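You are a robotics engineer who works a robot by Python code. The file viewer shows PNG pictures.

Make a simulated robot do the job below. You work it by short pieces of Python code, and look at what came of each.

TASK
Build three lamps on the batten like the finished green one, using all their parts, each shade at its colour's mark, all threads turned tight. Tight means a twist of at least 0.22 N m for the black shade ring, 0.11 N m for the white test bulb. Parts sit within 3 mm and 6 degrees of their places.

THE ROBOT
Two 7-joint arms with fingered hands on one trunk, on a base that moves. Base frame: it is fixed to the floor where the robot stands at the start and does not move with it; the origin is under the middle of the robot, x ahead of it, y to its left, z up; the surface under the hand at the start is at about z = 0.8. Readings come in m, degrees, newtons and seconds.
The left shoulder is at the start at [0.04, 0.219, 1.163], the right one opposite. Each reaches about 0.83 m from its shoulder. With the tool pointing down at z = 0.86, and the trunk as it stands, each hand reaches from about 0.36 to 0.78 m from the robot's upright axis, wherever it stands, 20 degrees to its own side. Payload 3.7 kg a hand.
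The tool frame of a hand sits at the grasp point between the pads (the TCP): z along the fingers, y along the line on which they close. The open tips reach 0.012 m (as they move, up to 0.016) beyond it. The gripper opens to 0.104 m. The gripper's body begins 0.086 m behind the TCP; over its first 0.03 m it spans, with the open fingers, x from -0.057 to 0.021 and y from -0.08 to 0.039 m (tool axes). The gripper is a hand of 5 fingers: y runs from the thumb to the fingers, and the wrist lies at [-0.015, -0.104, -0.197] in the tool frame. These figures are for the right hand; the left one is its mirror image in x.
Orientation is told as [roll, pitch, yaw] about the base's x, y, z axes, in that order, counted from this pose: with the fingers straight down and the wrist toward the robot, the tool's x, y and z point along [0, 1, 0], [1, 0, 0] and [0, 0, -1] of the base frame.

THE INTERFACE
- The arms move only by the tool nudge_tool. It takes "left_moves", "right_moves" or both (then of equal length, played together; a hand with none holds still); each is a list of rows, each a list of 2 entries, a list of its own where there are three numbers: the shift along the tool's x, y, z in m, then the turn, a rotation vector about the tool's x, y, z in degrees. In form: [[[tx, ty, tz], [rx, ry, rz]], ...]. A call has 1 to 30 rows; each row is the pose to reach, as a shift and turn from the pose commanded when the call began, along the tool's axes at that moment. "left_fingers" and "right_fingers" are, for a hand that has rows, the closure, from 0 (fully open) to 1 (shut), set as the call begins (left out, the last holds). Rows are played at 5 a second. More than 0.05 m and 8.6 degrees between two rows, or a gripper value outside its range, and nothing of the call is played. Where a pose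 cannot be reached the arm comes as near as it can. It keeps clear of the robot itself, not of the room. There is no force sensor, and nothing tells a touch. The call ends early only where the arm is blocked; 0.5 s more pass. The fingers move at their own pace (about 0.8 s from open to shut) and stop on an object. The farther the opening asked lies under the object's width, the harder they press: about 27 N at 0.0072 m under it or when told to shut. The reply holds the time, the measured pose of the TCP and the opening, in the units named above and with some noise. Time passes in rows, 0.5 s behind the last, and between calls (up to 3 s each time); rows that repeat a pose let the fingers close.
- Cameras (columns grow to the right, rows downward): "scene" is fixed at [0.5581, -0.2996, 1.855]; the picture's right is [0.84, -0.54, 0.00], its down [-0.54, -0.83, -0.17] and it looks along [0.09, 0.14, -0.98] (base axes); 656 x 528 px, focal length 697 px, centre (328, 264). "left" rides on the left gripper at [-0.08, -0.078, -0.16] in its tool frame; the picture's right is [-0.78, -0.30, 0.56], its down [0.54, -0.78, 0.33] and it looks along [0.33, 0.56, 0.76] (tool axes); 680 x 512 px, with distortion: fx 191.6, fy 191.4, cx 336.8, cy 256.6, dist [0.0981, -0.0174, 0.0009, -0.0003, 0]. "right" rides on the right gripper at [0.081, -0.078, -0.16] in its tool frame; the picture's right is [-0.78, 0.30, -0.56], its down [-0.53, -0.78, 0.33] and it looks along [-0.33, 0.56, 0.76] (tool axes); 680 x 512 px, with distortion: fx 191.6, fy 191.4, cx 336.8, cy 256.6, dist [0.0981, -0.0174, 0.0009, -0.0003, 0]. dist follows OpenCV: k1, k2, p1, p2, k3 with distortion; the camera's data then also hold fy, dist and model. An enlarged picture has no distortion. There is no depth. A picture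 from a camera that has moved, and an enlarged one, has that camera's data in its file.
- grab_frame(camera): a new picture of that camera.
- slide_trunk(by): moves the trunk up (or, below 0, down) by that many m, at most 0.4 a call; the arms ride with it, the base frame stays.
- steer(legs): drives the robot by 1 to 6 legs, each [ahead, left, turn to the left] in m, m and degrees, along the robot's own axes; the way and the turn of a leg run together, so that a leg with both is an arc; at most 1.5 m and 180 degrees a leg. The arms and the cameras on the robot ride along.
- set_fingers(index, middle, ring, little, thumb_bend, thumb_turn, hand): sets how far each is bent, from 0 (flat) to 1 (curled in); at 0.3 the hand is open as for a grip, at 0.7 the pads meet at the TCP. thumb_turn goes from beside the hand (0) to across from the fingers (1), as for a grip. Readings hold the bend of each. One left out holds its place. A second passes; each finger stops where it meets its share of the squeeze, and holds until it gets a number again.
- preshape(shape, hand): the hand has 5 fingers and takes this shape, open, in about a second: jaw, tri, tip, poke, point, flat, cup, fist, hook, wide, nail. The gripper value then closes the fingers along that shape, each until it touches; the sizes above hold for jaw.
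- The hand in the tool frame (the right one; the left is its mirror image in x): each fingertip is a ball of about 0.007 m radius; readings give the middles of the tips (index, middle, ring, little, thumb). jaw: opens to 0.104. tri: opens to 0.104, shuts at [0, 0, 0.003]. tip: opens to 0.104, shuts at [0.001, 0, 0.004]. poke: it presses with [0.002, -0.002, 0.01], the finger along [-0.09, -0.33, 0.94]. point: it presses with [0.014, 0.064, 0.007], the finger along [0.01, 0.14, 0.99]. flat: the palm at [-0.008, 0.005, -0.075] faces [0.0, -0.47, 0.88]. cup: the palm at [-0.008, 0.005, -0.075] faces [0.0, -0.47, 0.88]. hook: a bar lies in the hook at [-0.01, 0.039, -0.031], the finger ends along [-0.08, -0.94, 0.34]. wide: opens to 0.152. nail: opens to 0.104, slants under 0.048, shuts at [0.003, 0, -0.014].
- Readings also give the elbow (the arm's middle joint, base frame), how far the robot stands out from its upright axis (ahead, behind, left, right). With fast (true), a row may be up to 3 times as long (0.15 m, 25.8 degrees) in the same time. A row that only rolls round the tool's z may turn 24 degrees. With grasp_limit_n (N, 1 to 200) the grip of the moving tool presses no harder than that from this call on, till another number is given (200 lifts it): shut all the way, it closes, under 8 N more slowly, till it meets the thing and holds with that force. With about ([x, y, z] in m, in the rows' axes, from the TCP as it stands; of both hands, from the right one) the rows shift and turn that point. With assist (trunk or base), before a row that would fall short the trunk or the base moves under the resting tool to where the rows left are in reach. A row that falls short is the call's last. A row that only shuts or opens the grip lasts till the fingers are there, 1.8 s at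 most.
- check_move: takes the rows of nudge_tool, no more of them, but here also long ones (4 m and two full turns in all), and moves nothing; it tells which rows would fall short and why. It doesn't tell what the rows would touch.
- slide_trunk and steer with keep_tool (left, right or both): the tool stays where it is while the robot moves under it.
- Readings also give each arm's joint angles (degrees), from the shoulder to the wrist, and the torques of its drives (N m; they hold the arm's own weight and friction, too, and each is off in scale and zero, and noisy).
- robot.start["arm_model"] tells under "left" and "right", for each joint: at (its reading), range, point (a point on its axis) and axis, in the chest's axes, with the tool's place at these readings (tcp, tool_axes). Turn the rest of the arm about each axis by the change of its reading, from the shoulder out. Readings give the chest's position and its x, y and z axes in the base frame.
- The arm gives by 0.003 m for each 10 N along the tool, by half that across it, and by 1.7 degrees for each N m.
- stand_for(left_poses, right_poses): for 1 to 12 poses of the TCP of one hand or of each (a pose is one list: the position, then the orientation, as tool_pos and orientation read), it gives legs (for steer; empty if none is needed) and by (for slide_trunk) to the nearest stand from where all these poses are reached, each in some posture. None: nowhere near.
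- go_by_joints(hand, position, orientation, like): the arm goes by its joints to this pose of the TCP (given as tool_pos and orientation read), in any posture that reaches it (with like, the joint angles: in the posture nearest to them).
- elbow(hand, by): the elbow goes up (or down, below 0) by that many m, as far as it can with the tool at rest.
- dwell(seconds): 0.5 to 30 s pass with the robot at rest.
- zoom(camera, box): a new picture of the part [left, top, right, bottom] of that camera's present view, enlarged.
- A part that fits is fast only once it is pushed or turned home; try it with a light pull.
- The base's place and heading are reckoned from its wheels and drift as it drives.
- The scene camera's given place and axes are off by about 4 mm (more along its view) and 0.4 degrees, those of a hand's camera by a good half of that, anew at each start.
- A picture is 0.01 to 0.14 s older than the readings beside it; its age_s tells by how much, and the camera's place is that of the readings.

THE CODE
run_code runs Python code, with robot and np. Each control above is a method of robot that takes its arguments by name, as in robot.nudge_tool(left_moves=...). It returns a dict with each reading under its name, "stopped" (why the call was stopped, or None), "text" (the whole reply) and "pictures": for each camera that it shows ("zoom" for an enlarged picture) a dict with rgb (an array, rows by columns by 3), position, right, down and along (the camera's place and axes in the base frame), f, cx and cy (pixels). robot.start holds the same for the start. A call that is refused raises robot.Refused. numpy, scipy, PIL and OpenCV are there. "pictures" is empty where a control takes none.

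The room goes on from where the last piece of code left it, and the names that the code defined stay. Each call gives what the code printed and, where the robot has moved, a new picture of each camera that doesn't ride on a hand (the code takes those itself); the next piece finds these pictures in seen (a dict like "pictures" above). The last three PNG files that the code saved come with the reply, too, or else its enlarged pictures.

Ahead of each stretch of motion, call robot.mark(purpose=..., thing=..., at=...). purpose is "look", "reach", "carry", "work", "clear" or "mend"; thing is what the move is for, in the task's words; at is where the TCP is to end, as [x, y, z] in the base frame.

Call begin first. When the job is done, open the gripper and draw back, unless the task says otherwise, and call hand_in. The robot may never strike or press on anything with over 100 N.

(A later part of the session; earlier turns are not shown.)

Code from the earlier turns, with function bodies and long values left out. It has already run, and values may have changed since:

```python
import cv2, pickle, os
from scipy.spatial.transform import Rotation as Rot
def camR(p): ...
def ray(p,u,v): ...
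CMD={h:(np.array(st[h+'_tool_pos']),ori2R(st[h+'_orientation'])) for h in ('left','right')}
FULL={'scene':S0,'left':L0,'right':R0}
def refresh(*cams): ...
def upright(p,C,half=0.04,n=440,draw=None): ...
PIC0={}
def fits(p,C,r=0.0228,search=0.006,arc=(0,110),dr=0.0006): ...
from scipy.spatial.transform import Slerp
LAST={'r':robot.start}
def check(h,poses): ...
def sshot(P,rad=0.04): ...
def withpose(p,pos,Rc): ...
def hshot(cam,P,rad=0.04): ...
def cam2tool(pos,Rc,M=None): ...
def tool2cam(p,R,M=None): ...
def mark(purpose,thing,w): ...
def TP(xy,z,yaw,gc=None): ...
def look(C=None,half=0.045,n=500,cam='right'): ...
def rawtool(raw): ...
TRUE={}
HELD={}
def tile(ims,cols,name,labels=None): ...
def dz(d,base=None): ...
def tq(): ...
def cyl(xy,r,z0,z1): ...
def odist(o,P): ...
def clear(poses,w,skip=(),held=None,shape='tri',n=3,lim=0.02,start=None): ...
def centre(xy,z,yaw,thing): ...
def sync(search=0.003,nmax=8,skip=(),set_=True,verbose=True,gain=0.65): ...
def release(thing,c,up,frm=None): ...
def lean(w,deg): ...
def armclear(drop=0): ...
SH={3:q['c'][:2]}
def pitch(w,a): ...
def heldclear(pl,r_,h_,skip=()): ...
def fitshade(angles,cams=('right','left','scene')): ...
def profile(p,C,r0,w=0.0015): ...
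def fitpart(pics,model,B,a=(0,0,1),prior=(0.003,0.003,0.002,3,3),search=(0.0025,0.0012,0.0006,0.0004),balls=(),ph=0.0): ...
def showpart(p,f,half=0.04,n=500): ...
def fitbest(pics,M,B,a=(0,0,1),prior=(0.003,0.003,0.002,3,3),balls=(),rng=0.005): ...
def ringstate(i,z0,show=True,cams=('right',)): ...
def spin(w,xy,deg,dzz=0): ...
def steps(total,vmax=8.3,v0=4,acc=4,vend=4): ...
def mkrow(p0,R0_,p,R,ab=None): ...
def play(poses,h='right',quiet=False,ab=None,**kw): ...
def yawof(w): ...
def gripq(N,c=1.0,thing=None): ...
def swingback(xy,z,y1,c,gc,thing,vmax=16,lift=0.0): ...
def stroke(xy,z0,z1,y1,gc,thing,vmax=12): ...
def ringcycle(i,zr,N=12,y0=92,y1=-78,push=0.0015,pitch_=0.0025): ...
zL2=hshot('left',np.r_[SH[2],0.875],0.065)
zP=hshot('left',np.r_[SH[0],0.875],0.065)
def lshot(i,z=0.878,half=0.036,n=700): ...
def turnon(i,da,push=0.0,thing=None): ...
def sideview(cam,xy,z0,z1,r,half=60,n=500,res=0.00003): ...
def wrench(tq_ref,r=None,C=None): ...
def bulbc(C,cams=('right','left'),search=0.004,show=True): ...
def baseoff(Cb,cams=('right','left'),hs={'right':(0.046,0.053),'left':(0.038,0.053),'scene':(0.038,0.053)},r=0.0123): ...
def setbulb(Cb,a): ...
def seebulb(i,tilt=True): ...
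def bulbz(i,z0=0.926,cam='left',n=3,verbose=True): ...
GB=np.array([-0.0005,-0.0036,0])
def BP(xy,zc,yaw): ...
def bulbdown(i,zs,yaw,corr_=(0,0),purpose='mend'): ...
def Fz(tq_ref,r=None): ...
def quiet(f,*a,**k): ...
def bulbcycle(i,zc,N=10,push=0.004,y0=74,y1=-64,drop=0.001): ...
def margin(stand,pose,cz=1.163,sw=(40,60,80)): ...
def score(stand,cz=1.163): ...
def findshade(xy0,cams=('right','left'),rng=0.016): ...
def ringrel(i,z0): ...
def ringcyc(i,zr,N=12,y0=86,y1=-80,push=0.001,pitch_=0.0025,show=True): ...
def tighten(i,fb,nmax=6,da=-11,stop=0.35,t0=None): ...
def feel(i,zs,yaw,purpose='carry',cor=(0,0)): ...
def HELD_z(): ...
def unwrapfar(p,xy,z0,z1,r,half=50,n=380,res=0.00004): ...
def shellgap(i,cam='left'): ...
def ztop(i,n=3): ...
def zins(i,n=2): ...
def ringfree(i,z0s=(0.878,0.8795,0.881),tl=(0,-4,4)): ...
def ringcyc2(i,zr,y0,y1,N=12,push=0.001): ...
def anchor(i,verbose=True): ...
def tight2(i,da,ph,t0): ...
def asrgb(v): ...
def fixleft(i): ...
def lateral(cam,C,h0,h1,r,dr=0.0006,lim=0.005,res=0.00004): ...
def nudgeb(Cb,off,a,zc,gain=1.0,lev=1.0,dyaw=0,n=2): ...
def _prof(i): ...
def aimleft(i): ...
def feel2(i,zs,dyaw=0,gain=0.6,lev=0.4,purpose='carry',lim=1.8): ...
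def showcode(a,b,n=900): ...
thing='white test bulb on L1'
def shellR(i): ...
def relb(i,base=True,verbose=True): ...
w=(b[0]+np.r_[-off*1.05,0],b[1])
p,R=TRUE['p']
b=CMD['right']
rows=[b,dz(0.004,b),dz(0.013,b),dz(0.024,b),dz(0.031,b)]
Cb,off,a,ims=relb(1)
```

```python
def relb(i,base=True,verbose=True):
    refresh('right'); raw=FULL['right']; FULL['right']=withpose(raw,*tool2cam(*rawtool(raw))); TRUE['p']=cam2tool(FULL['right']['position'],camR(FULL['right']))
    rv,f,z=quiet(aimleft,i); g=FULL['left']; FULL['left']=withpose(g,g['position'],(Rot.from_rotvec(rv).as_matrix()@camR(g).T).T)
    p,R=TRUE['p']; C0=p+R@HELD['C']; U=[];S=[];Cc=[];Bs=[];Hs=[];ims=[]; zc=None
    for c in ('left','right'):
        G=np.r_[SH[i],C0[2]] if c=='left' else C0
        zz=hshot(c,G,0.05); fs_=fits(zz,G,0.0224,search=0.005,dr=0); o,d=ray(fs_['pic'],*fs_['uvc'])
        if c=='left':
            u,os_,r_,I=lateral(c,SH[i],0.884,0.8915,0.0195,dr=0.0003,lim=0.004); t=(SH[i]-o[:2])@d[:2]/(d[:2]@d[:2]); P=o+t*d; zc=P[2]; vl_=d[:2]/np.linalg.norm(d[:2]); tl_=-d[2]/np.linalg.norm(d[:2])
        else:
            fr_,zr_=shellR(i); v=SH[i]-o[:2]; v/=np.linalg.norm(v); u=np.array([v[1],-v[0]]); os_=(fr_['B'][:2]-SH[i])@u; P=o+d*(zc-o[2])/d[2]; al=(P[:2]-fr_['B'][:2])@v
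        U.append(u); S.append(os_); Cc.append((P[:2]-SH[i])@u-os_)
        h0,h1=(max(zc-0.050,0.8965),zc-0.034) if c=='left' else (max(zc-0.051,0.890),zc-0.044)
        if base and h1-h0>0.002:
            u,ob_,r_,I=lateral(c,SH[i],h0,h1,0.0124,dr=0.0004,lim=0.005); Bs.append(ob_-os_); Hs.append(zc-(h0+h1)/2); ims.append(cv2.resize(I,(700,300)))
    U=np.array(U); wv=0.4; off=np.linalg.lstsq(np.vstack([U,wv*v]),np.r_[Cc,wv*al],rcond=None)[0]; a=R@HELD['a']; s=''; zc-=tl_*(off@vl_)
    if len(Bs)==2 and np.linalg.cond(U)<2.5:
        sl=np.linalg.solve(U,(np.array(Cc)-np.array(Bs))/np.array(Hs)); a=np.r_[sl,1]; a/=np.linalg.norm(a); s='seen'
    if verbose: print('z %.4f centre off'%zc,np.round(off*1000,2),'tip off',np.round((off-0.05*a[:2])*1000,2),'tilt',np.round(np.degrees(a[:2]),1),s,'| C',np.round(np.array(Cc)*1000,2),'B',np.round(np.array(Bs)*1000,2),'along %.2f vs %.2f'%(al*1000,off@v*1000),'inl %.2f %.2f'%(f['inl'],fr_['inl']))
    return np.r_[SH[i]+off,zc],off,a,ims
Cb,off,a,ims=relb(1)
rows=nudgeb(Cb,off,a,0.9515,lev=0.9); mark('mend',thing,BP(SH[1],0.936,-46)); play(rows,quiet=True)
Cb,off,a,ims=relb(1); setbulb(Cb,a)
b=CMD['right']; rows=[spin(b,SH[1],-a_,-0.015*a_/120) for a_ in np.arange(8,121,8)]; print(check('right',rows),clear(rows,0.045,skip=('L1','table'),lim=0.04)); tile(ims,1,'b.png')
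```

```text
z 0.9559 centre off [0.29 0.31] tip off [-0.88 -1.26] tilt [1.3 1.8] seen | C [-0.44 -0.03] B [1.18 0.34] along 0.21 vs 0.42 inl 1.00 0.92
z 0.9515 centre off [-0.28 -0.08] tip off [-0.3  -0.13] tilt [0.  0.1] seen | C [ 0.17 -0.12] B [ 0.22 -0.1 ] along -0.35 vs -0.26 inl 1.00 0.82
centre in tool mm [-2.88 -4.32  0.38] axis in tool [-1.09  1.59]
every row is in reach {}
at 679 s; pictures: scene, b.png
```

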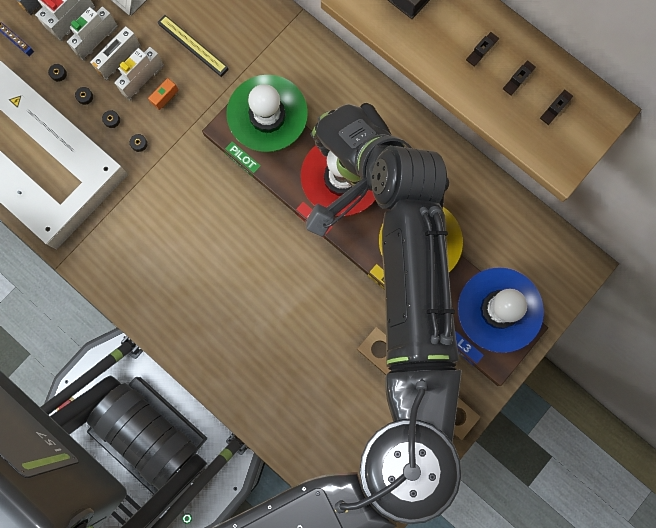

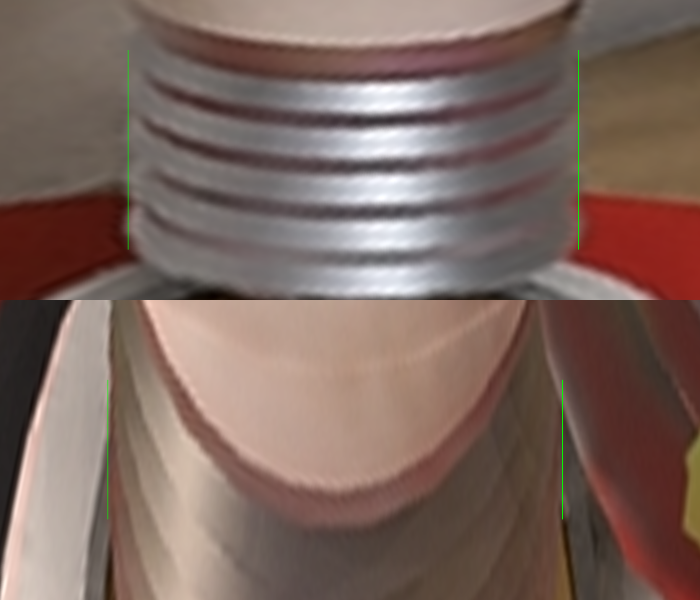

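```python
def screwin(i,plan,gain=0.7,purpose='mend',lagmax=0.0022):
    Cb,off,a,ims=relb(i,base=False,verbose=False); t0=tq(); mark(purpose,'white test bulb on L%d'%i,BP(SH[i],plan[-1][0],yawof(CMD['right'])+sum(p[1] for p in plan))); zcmd=Cb[2]
    for zc,dy in plan:
        n=max(2,int(np.ceil(abs(dy)/7.5)),int(np.ceil(abs(zc-zcmd)/0.004)))
        play(nudgeb(Cb,off,a,Cb[2]+zc-zcmd,gain=gain,lev=0,dyaw=dy,n=n),quiet=True); zcmd=zc; F=Fz(t0); t0=tq() if dy else t0
        print('asked %.4f yaw %.0f Fz %.1f'%(zc,yawof(CMD['right']),F),end=' '); Cb,off,a,ims=relb(i,base=zc>0.94)
        if abs(Cb[2]-zc)>lagmax: print('HANGS'); break
    tile([look(Cb-[0,0,0.03],0.04,600)[1]['rgb'],look(Cb-[0,0,0.03],0.045,600,'left')[1]['rgb']],2,'a.png'); return Cb,off,a,F
Cb,off,a,F=screwin(1,[(0.9485,-12),(0.946,-20),(0.9435,-22),(0.941,-22),(0.9385,-22),(0.936,-22)])
```

```text
asked 0.9485 yaw 62 Fz -0.2 z 0.9489 centre off [ 1.09 -1.  ] tip off [ 1.  -0.9] tilt [ 0.1 -0.1] seen | C [0.38 1.45] B [0.34 1.32] along 0.18 vs 0.41 inl 1.00 0.87
asked 0.9460 yaw 42 Fz 0.3 z 0.9468 centre off [0.32 0.73] tip off [0.88 0.71] tilt [-0.6  0. ]  | C [-0.78 -0.67] B [-0.94 -0.15] along 0.47 vs 0.44 inl 1.00 0.88
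asked 0.9435 yaw 20 Fz 0.7 z 0.9442 centre off [ 0.36 -1.03] tip off [ 0.62 -1.07] tilt [-0.3  0. ]  | C [0.73 0.97] B [0.82 0.73] along 0.51 vs 0.56 inl 1.00 0.93
asked 0.9410 yaw -2 Fz 0.4 z 0.9413 centre off [-0.44 -0.62] tip off [-0.44 -0.69] tilt [-0.   0.1]  | C [0.63 0.88] B [0.22 0.14] along 0.08 vs -0.02 inl 1.00 0.84
asked 0.9385 yaw -24 Fz -0.3 z 0.9394 centre off [ 0.29 -1.22] tip off [ 0.42 -1.28] tilt [-0.1  0.1]  | C [0.91 0.5 ] B [] along 1.36 vs 1.17 inl 1.00 1.00
asked 0.9360 yaw -46 Fz -0.5 z 0.9368 centre off [ 0.49 -1.49] tip off [ 0.5  -1.77] tilt [-0.   0.3]  | C [ 1.16 -0.2 ] B [] along 1.39 vs 1.56 inl 1.00 0.97
at 685 s; pictures: scene, a.png
```

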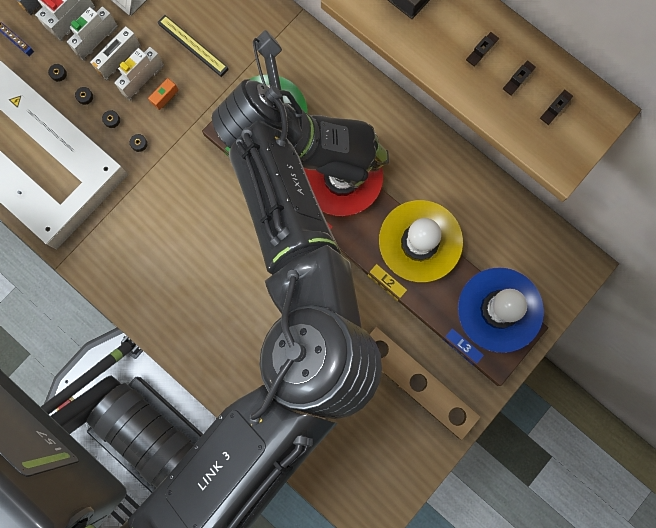

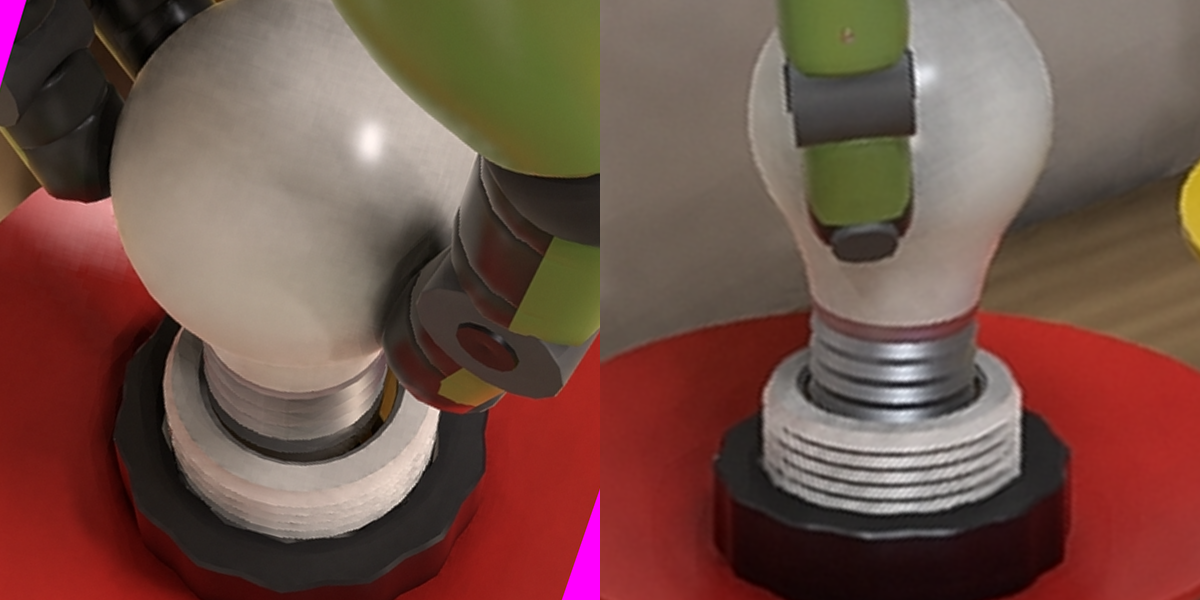

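```python
Cb,off,a,F=screwin(1,[(0.9335,-6),(0.9305,-6),(0.927,-6)])
```

```text
asked 0.9335 yaw -52 Fz 0.3 z 0.9338 centre off [ 0.69 -0.5 ] tip off [ 0.71 -0.6 ] tilt [-0.   0.1]  | C [ 0.16 -0.64] B [] along 0.51 vs 0.57 inl 1.00 0.97
asked 0.9305 yaw -58 Fz -0.9 z 0.9300 centre off [ 0.07 -0.46] tip off [ 0.3  -0.65] tilt [-0.3  0.2]  | C [ 0.35 -0.05] B [] along 0.62 vs 0.46 inl 1.00 0.98
asked 0.9270 yaw -64 Fz -0.2 z 0.9269 centre off [0.05 0.68] tip off [-0.02  0.59] tilt [0.1 0.1]  | C [-0.09 -0.16] B [] along -3.88 vs -0.68 inl 1.00 0.78
at 688 s; pictures: scene, a.png
```

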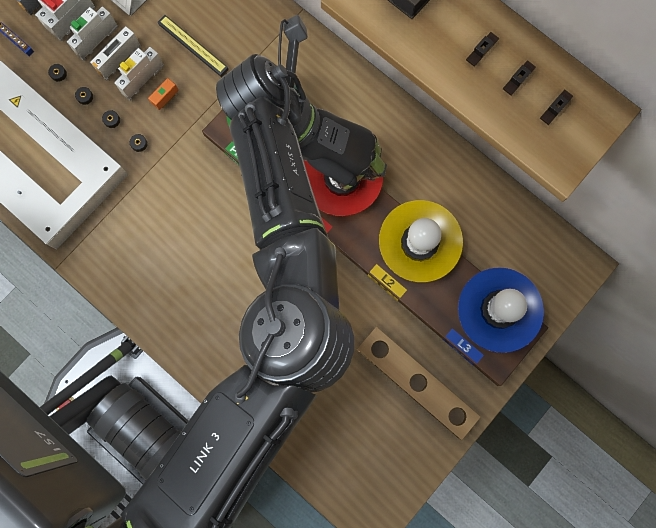

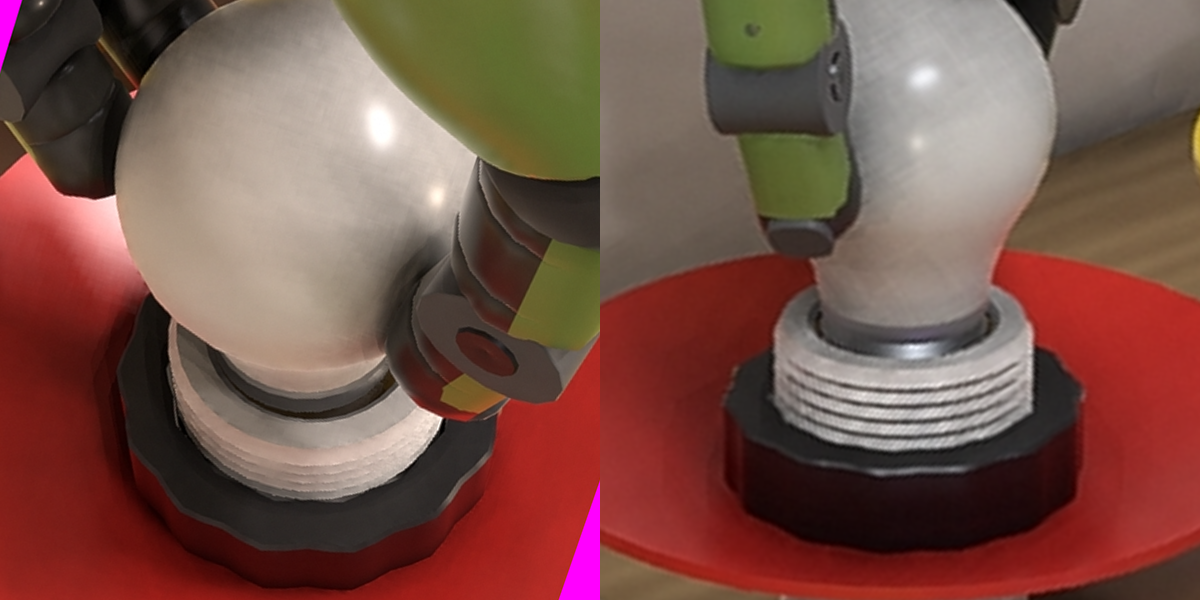

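```python
def probe(i,yaws,ztop=0.9455,zlow=0.9298,purpose='mend'):
    Cb,off,a,ims=relb(i,base=False,verbose=False); mark(purpose,'white test bulb on L%d'%i,BP(SH[i],zlow,yaws[-1]))
    for y in yaws:
        dy=y-yawof(CMD['right']); n=max(2,int(np.ceil(abs(dy)/8)))
        play(nudgeb(Cb,off*(abs(off).max()<0.003),a,ztop,gain=0.6,lev=0,dyaw=dy,n=n),quiet=True); t0=tq()
        print('up   yaw %.0f'%y,end=' '); Cb,off,a,ims=relb(i,base=False)
        if abs(Cb[2]-ztop)>0.003: print('HANGS going up'); break
        play(nudgeb(Cb,off*(abs(off).max()<0.003),a,zlow,gain=0.7,lev=0,n=5),quiet=True); F=Fz(t0)
        print('down Fz %.1f'%F,end=' '); Cb,off,a,ims=relb(i,base=False)
        if Cb[2]-zlow>0.0018 or F>2.5: print('HANGS'); break
    tile([look(Cb-[0,0,0.03],0.04,600)[1]['rgb'],look(Cb-[0,0,0.03],0.045,600,'left')[1]['rgb']],2,'a.png'); return Cb,off,a
Cb,off,a=probe(1,[-42,-22,-2,17,36,55])
```

```text
up   yaw -42 z 0.9466 centre off [ 0.08 -0.81] tip off [ 0.31 -1.11] tilt [-0.3  0.3]  | C [0.7  0.15] B [] along 0.78 vs 0.80 inl 1.00 0.97
down Fz -0.6 z 0.9286 centre off [-0.41  0.08] tip off [-0.14 -0.12] tilt [-0.3  0.2]  | C [-0.03  0.46] B [] along 0.45 vs -0.19 inl 1.00 0.91
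up   yaw -22 z 0.9457 centre off [-0.35  1.04] tip off [0.03 0.81] tilt [-0.4  0.3]  | C [-1.08 -0.09] B [] along -0.20 vs -1.04 inl 1.00 0.91
down Fz 0.4 z 0.9301 centre off [0.17 0.27] tip off [0.44 0.02] tilt [-0.3  0.3]  | C [-0.38 -0.25] B [] along 0.05 vs -0.12 inl 1.00 0.86
up   yaw -2 z 0.9456 centre off [-0.7  -0.32] tip off [-0.48 -0.53] tilt [-0.3  0.2]  | C [0.41 0.84] B [] along -0.26 vs -0.41 inl 1.00 0.97
down Fz 0.2 z 0.9294 centre off [ 0.43 -0.79] tip off [ 0.54 -0.97] tilt [-0.1  0.2]  | C [0.38 0.55] B [] along 0.92 vs 0.80 inl 1.00 0.92
up   yaw 17 z 0.9439 centre off [ 0.96 -0.4 ] tip off [ 1.24 -0.71] tilt [-0.3  0.4]  | C [-0.12  0.19] B [] along 0.96 vs 1.03 inl 1.00 0.96
down Fz 0.0 z 0.9309 centre off [0.8  0.32] tip off [1.03 0.08] tilt [-0.3  0.3]  | C [-0.71 -0.44] B [] along 0.60 vs 0.68 inl 1.00 0.88
up   yaw 36 z 0.9470 centre off [-1.44  1.38] tip off [-1.1   1.48] tilt [-0.4 -0.1]  | C [-0.58 -1.5 ] B [] along -1.25 vs -1.35 inl 1.00 0.96
down Fz 0.5 z 0.9278 centre off [ 0.26 -0.39] tip off [ 0.24 -0.61] tilt [0.  0.3]  | C [0.03 0.58] B [] along -0.38 vs 0.24 inl 1.00 0.83
up   yaw 55 z 0.9466 centre off [-1.26 -0.03] tip off [-1.02 -0.24] tilt [-0.3  0.2]  | C [ 0.55 -0.43] B [] along -1.29 vs -1.17 inl 1.00 0.97
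down Fz -0.2 z 0.9289 centre off [ 0.36 -0.55] tip off [ 0.42 -0.71] tilt [-0.1  0.2]  | C [0.25 0.71] B [] along -0.32 vs 0.12 inl 1.00 0.83
at 702 s; pictures: scene, a.png
```

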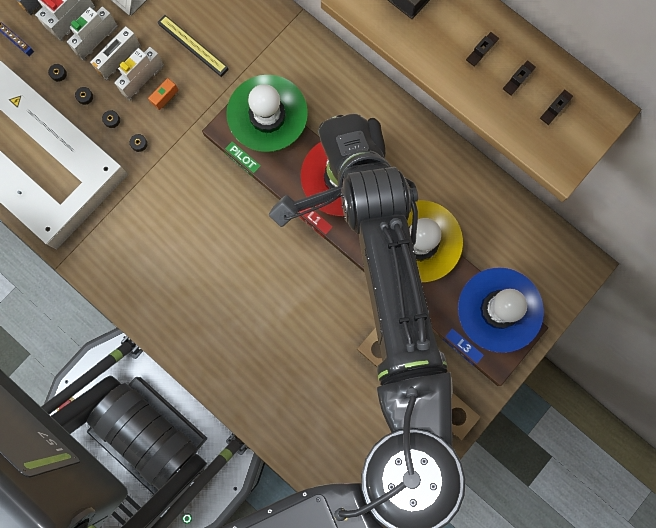

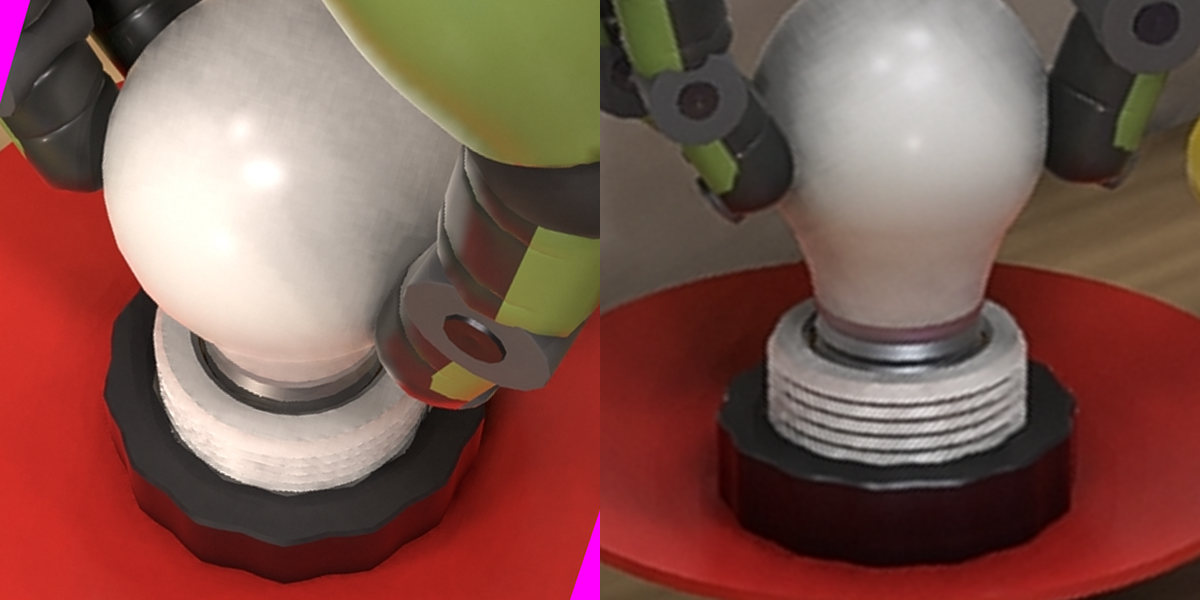

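```python
b=CMD['right']; y0=yawof(b)
for y in (80,90,100,110,120):
    rows=[spin(dz(0.018,b),SH[1],a_) for a_ in np.linspace(0,y-y0,8)]; print(y,check('right',rows)[:90],clear(rows,0.045,skip=('L1','table'),lim=0.04))
for y in (-55,-64,-75):
    rows=[spin(dz(0.018,b),SH[1],a_) for a_ in np.linspace(0,y-y0,18)]; print(y,check('right',rows)[:90],clear(rows,0.045,skip=('L1','table'),lim=0.04))
```

```text
80 every row is in reach {'shelf': 26}
90 every row is in reach {'shelf': 7}
100 every row is in reach {'shelf': -11}
110 every row is in reach {'shelf': -29}
120 every row is in reach {'shelf': -46}
-55 every row is in reach {'shelf': 32}
-64 every row is in reach {'shelf': 17}
-75 every row is in reach {'shelf': 6}
at 702 s; pictures: scene
```

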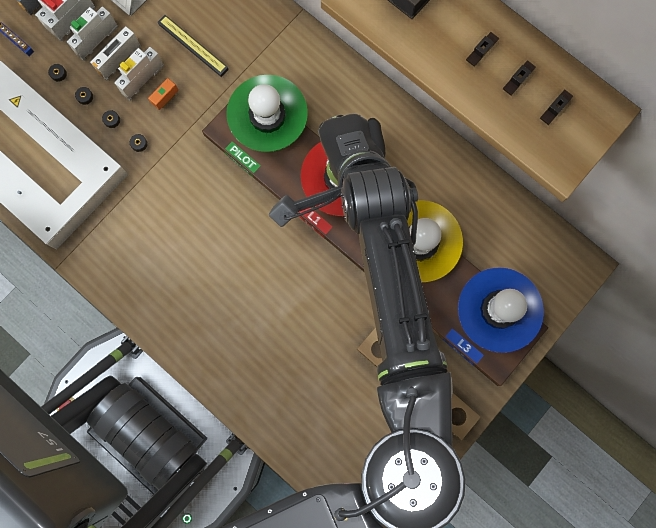

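```python
def regrip(i,yset,ynew,purpose='mend'):
    thing='white test bulb on L%d'%i; Cb,off,a,ims=relb(i,base=False,verbose=False); dy=yset-yawof(CMD['right'])
    rows=nudgeb(Cb,off*(abs(off).max()<0.003),a,0.9236,gain=0.6,lev=0,dyaw=dy,n=max(2,int(np.ceil(abs(dy)/8)))); mark(purpose,thing,rows[-1]); play(rows,quiet=True)
    b=CMD['right']; y0=yawof(b); A=steps(ynew-y0,vmax=8.3,v0=4,acc=4,vend=4); rows=[b]
    for a_ in A:
        t=a_/A[-1]; w1=spin(b,SH[i],a_); w2=TP(SH[i],0.9262,y0+a_,gc=GB); s_=min(1,t*2.5)
        rows.append((w1[0]*(1-s_)+w2[0]*s_,Slerp([0,1],Rot.from_matrix(np.array([w1[1],w2[1]])))(s_).as_matrix()))
    c_=check('right',rows); assert 'every row' in c_,c_
    mark(purpose,thing,rows[-1]); play(rows,fingers=0.40,quiet=True); HELD.update(C=np.array([GB[0],GB[1],0.002]),a=np.array([0,0,-1.]))
    print('free',end=' '); Cb,off,a,ims=relb(i,base=False); fr_,_=shellR(i); p,R=TRUE['p']; e=fr_['B'][:2]-(p+R@GB)[:2]; print('hand off axis',np.round(-e*1000,1))
    b=CMD['right']; w=(b[0]+np.r_[0.7*e*(abs(e).max()<0.004),0],b[1]); play([w,w],fingers=1.0,grasp_limit_n=10,quiet=True)
    print('held',end=' '); Cb,off,a,ims=relb(i,base=False); setbulb(Cb,np.array([0,0,1.])); return Cb,off,a
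Cb,off,a=regrip(1,82,-58)
tile([look(Cb-[0,0,0.03],0.04,600)[1]['rgb'],look(Cb-[0,0,0.03],0.045,600,'left')[1]['rgb']],2,'a.png')
```

```text
free z 0.9238 centre off [-0.46 -0.42] tip off [-0.38 -0.15] tilt [-0.1 -0.3]  | C [0.53 0.49] B [] along 0.72 vs 0.42 inl 1.00 0.96
hand off axis [ 1.1 -1.7]
held z 0.9239 centre off [ 2.16 -1.61] tip off [ 2.26 -1.4 ] tilt [-0.1 -0.2]  | C [ 0.61 -2.17] B [] along 1.11 vs 1.65 inl 1.00 0.95
centre in tool mm [-0.54 -0.38  0.03] axis in tool [ 0.26 -0.07]
at 710 s; pictures: scene, a.png
```

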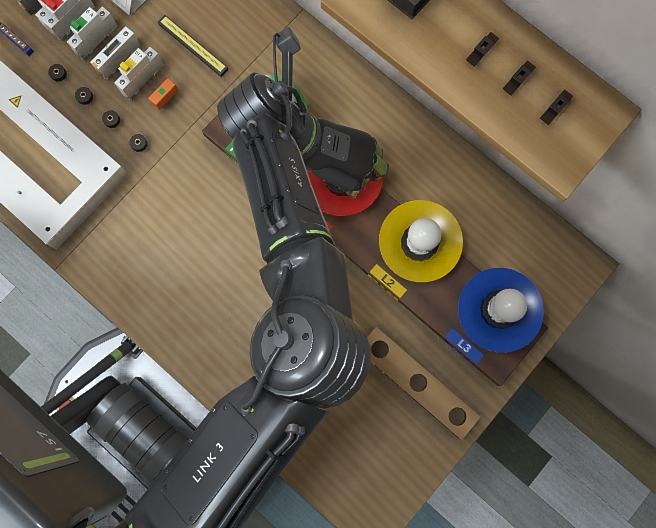

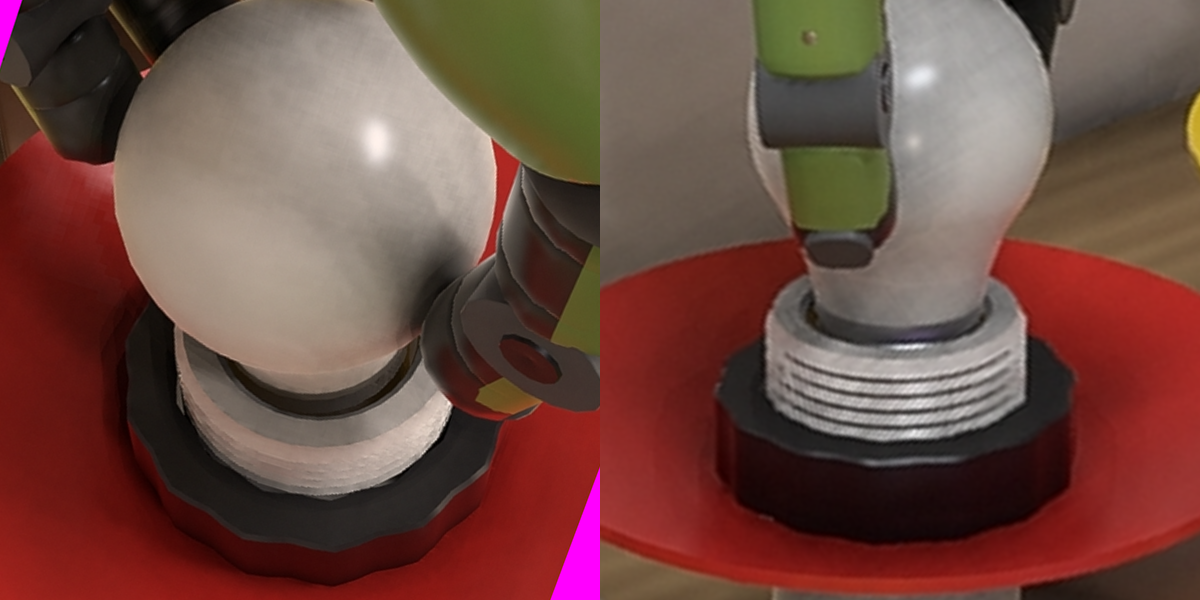

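```python
Cb,off,a,ims=relb(1,base=False); sl_=(off-np.array([-0.0004,-0.0002]))/0.052; a=np.r_[sl_,1]; a/=np.linalg.norm(a); setbulb(Cb,a)
rows=nudgeb(Cb,off,a,0.9465,gain=0.9,lev=0.9,dyaw=10,n=4); mark('mend',thing,rows[-1]); play(rows,quiet=True)
Cb,off,a,ims=relb(1); setbulb(Cb,a); tile(ims,1,'b.png'); print(LAST['r']['right_fingertips'])
```

```text
z 0.9240 centre off [ 2.12 -1.6 ] tip off [ 2.12 -1.6 ] tilt [-0. -0.]  | C [ 0.62 -2.14] B [] along 1.00 vs 1.64 inl 1.00 0.93
centre in tool mm [-0.55 -0.42 -0.05] axis in tool [0.97 3.02]
z 0.9460 centre off [ 0.04 -0.73] tip off [ 0.3  -1.33] tilt [-0.3  0.7] seen | C [0.63 0.17] B [0.98 0.09] along 0.79 vs 0.72 inl 1.00 0.97
centre in tool mm [ 0.3 -0.8  1. ] axis in tool [1.07 2.52]
[[0.0074, 0.0244, 0.0042], [-0.0089, 0.0237, 0.004], [-0.0251, -0.0063, -0.0629], [-0.0363, -0.0068, -0.068], [0.0009, -0.0279, 0.003]]
at 711 s; pictures: scene, b.png
```

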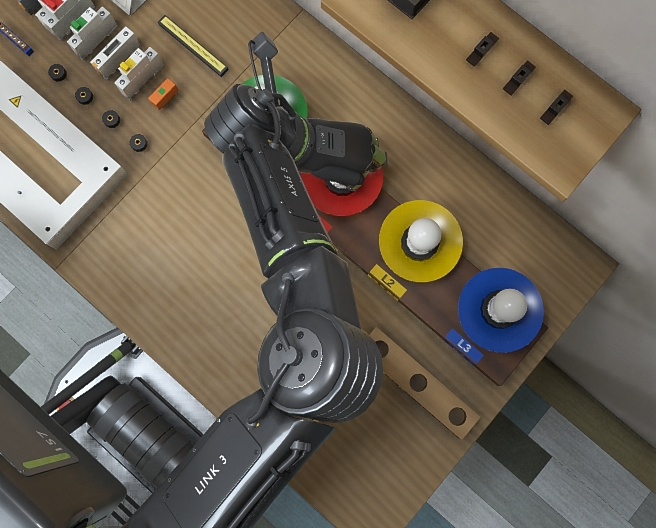

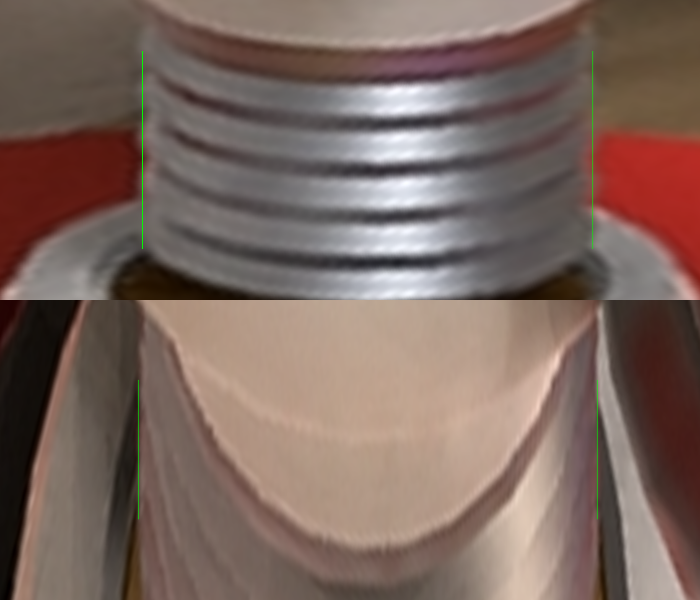

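```python
t0=tq(); play(nudgeb(Cb,off,a,0.9298,gain=0.7,lev=0.6,n=5),quiet=True); F=Fz(t0); print('down Fz %.1f'%F,end=' '); Cb,off,a,ims=relb(1,base=False)
if F<2.5 and Cb[2]<0.9318: Cb,off,a=probe(1,[-27,-6,15,36,57,78])
```

```text
down Fz -0.3 z 0.9297 centre off [0.87 1.11] tip off [0.92 1.09] tilt [-0.1  0. ]  | C [-1.42 -1.09] B [] along -0.68 vs -0.86 inl 1.00 0.98
up   yaw -27 z 0.9457 centre off [-0.29  0.08] tip off [ 0.   -0.21] tilt [-0.3  0.3]  | C [-0.11  0.34] B [] along 0.25 vs -0.24 inl 1.00 0.99
down Fz 0.5 z 0.9309 centre off [-0.73  0.16] tip off [-0.49  0.06] tilt [-0.3  0.1]  | C [0.02 0.64] B [] along -0.10 vs -0.56 inl 1.00 0.94
up   yaw -6 z 0.9442 centre off [-1.04  0.65] tip off [-1.08  0.35] tilt [0.  0.3]  | C [-0.31  0.2 ] B [] along -1.09 vs -1.23 inl 1.00 0.94
down Fz 0.2 z 0.9298 centre off [-0.07  0.35] tip off [-0.2  0. ] tilt [0.1 0.4]  | C [-0.36 -0.18] B [] along -0.19 vs -0.25 inl 1.00 0.93
up   yaw 15 z 0.9458 centre off [-0.64  0.48] tip off [-0.42  0.07] tilt [-0.2  0.5]  | C [-0.21 -0.27] B [] along -0.81 vs -0.73 inl 1.00 0.97
down Fz 0.0 z 0.9282 centre off [ 0.4  -1.04] tip off [ 0.55 -1.39] tilt [-0.2  0.4]  | C [0.39 1.29] B [] along 0.09 vs 0.62 inl 1.00 0.77
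up   yaw 36 z 0.9479 centre off [-0.65 -0.46] tip off [-0.39 -0.6 ] tilt [-0.3  0.2]  | C [0.77 0.29] B [] along -0.46 vs -0.72 inl 1.00 0.91
down Fz -0.1 z 0.9294 centre off [-0.18  0.41] tip off [-0.02  0.3 ] tilt [-0.2  0.1]  | C [-0.27 -0.46] B [] along -0.02 vs -0.11 inl 1.00 0.86
up   yaw 57 z 0.9457 centre off [-1.53  0.48] tip off [-1.29  0.12] tilt [-0.3  0.4]  | C [ 0.3 -1.2] B [] along -0.81 vs -1.11 inl 1.00 0.86
down Fz -0.2 z 0.9314 centre off [0.37 0.65] tip off [0.63 0.28] tilt [-0.3  0.4]  | C [-0.71 -0.4 ] B [] along 0.83 vs 0.65 inl 1.00 0.93
up   yaw 78 z 0.9436 centre off [-0.45  0.44] tip off [-0.29  0.34] tilt [-0.2  0.1]  | C [-0.13 -0.65] B [] along 0.45 vs 0.05 inl 1.00 0.92
down Fz 1.3 z 0.9297 centre off [ 0.04 -0.25] tip off [ 0.26 -0.32] tilt [-0.3  0.1]  | C [0.52 0.12] B [] along 1.74 vs -0.17 inl 1.00 0.89
at 727 s; pictures: scene, a.png
```

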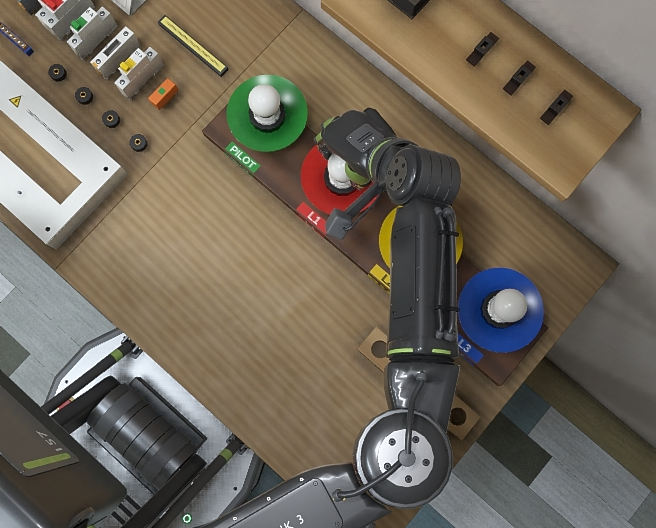

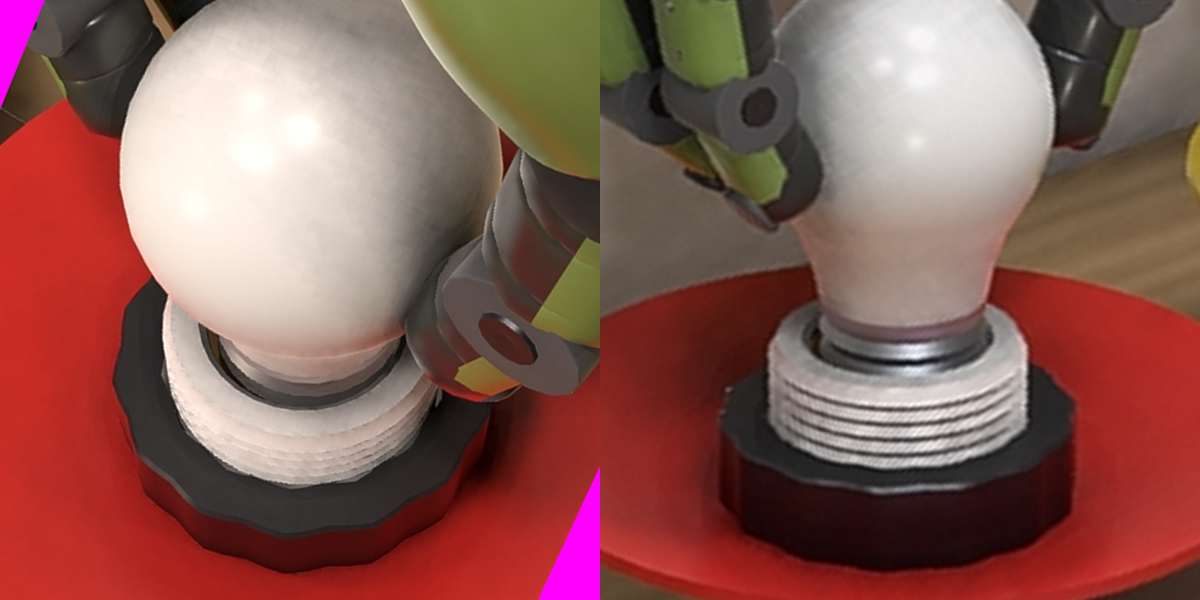

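```python
def upr(p,i,half=0.068,n=800,z=0.882): return upright(p,np.r_[SH[i],z],half,n)['rgb']
ims=[]
for k in ('left','right'):
    v=PIC0[('pilot',k)]; v=v if isinstance(v,dict) else [u for u in v if isinstance(u,dict)][0]; ims.append(upr(v,0))
ims.append(upr(zP,0)); ims.append(upr(zL2,2))
tile([np.clip(255*(i/255.)**0.75,0,255).astype(np.uint8) for i in ims],2,'a.png')
refresh('scene'); tile([upright(sshot(np.r_[SH[i],0.88],0.07),np.r_[SH[i],0.885],0.068,700)['rgb'] for i in (0,2)],2,'b.png')
```

```text
at 727 s; pictures: a.png, b.png
```

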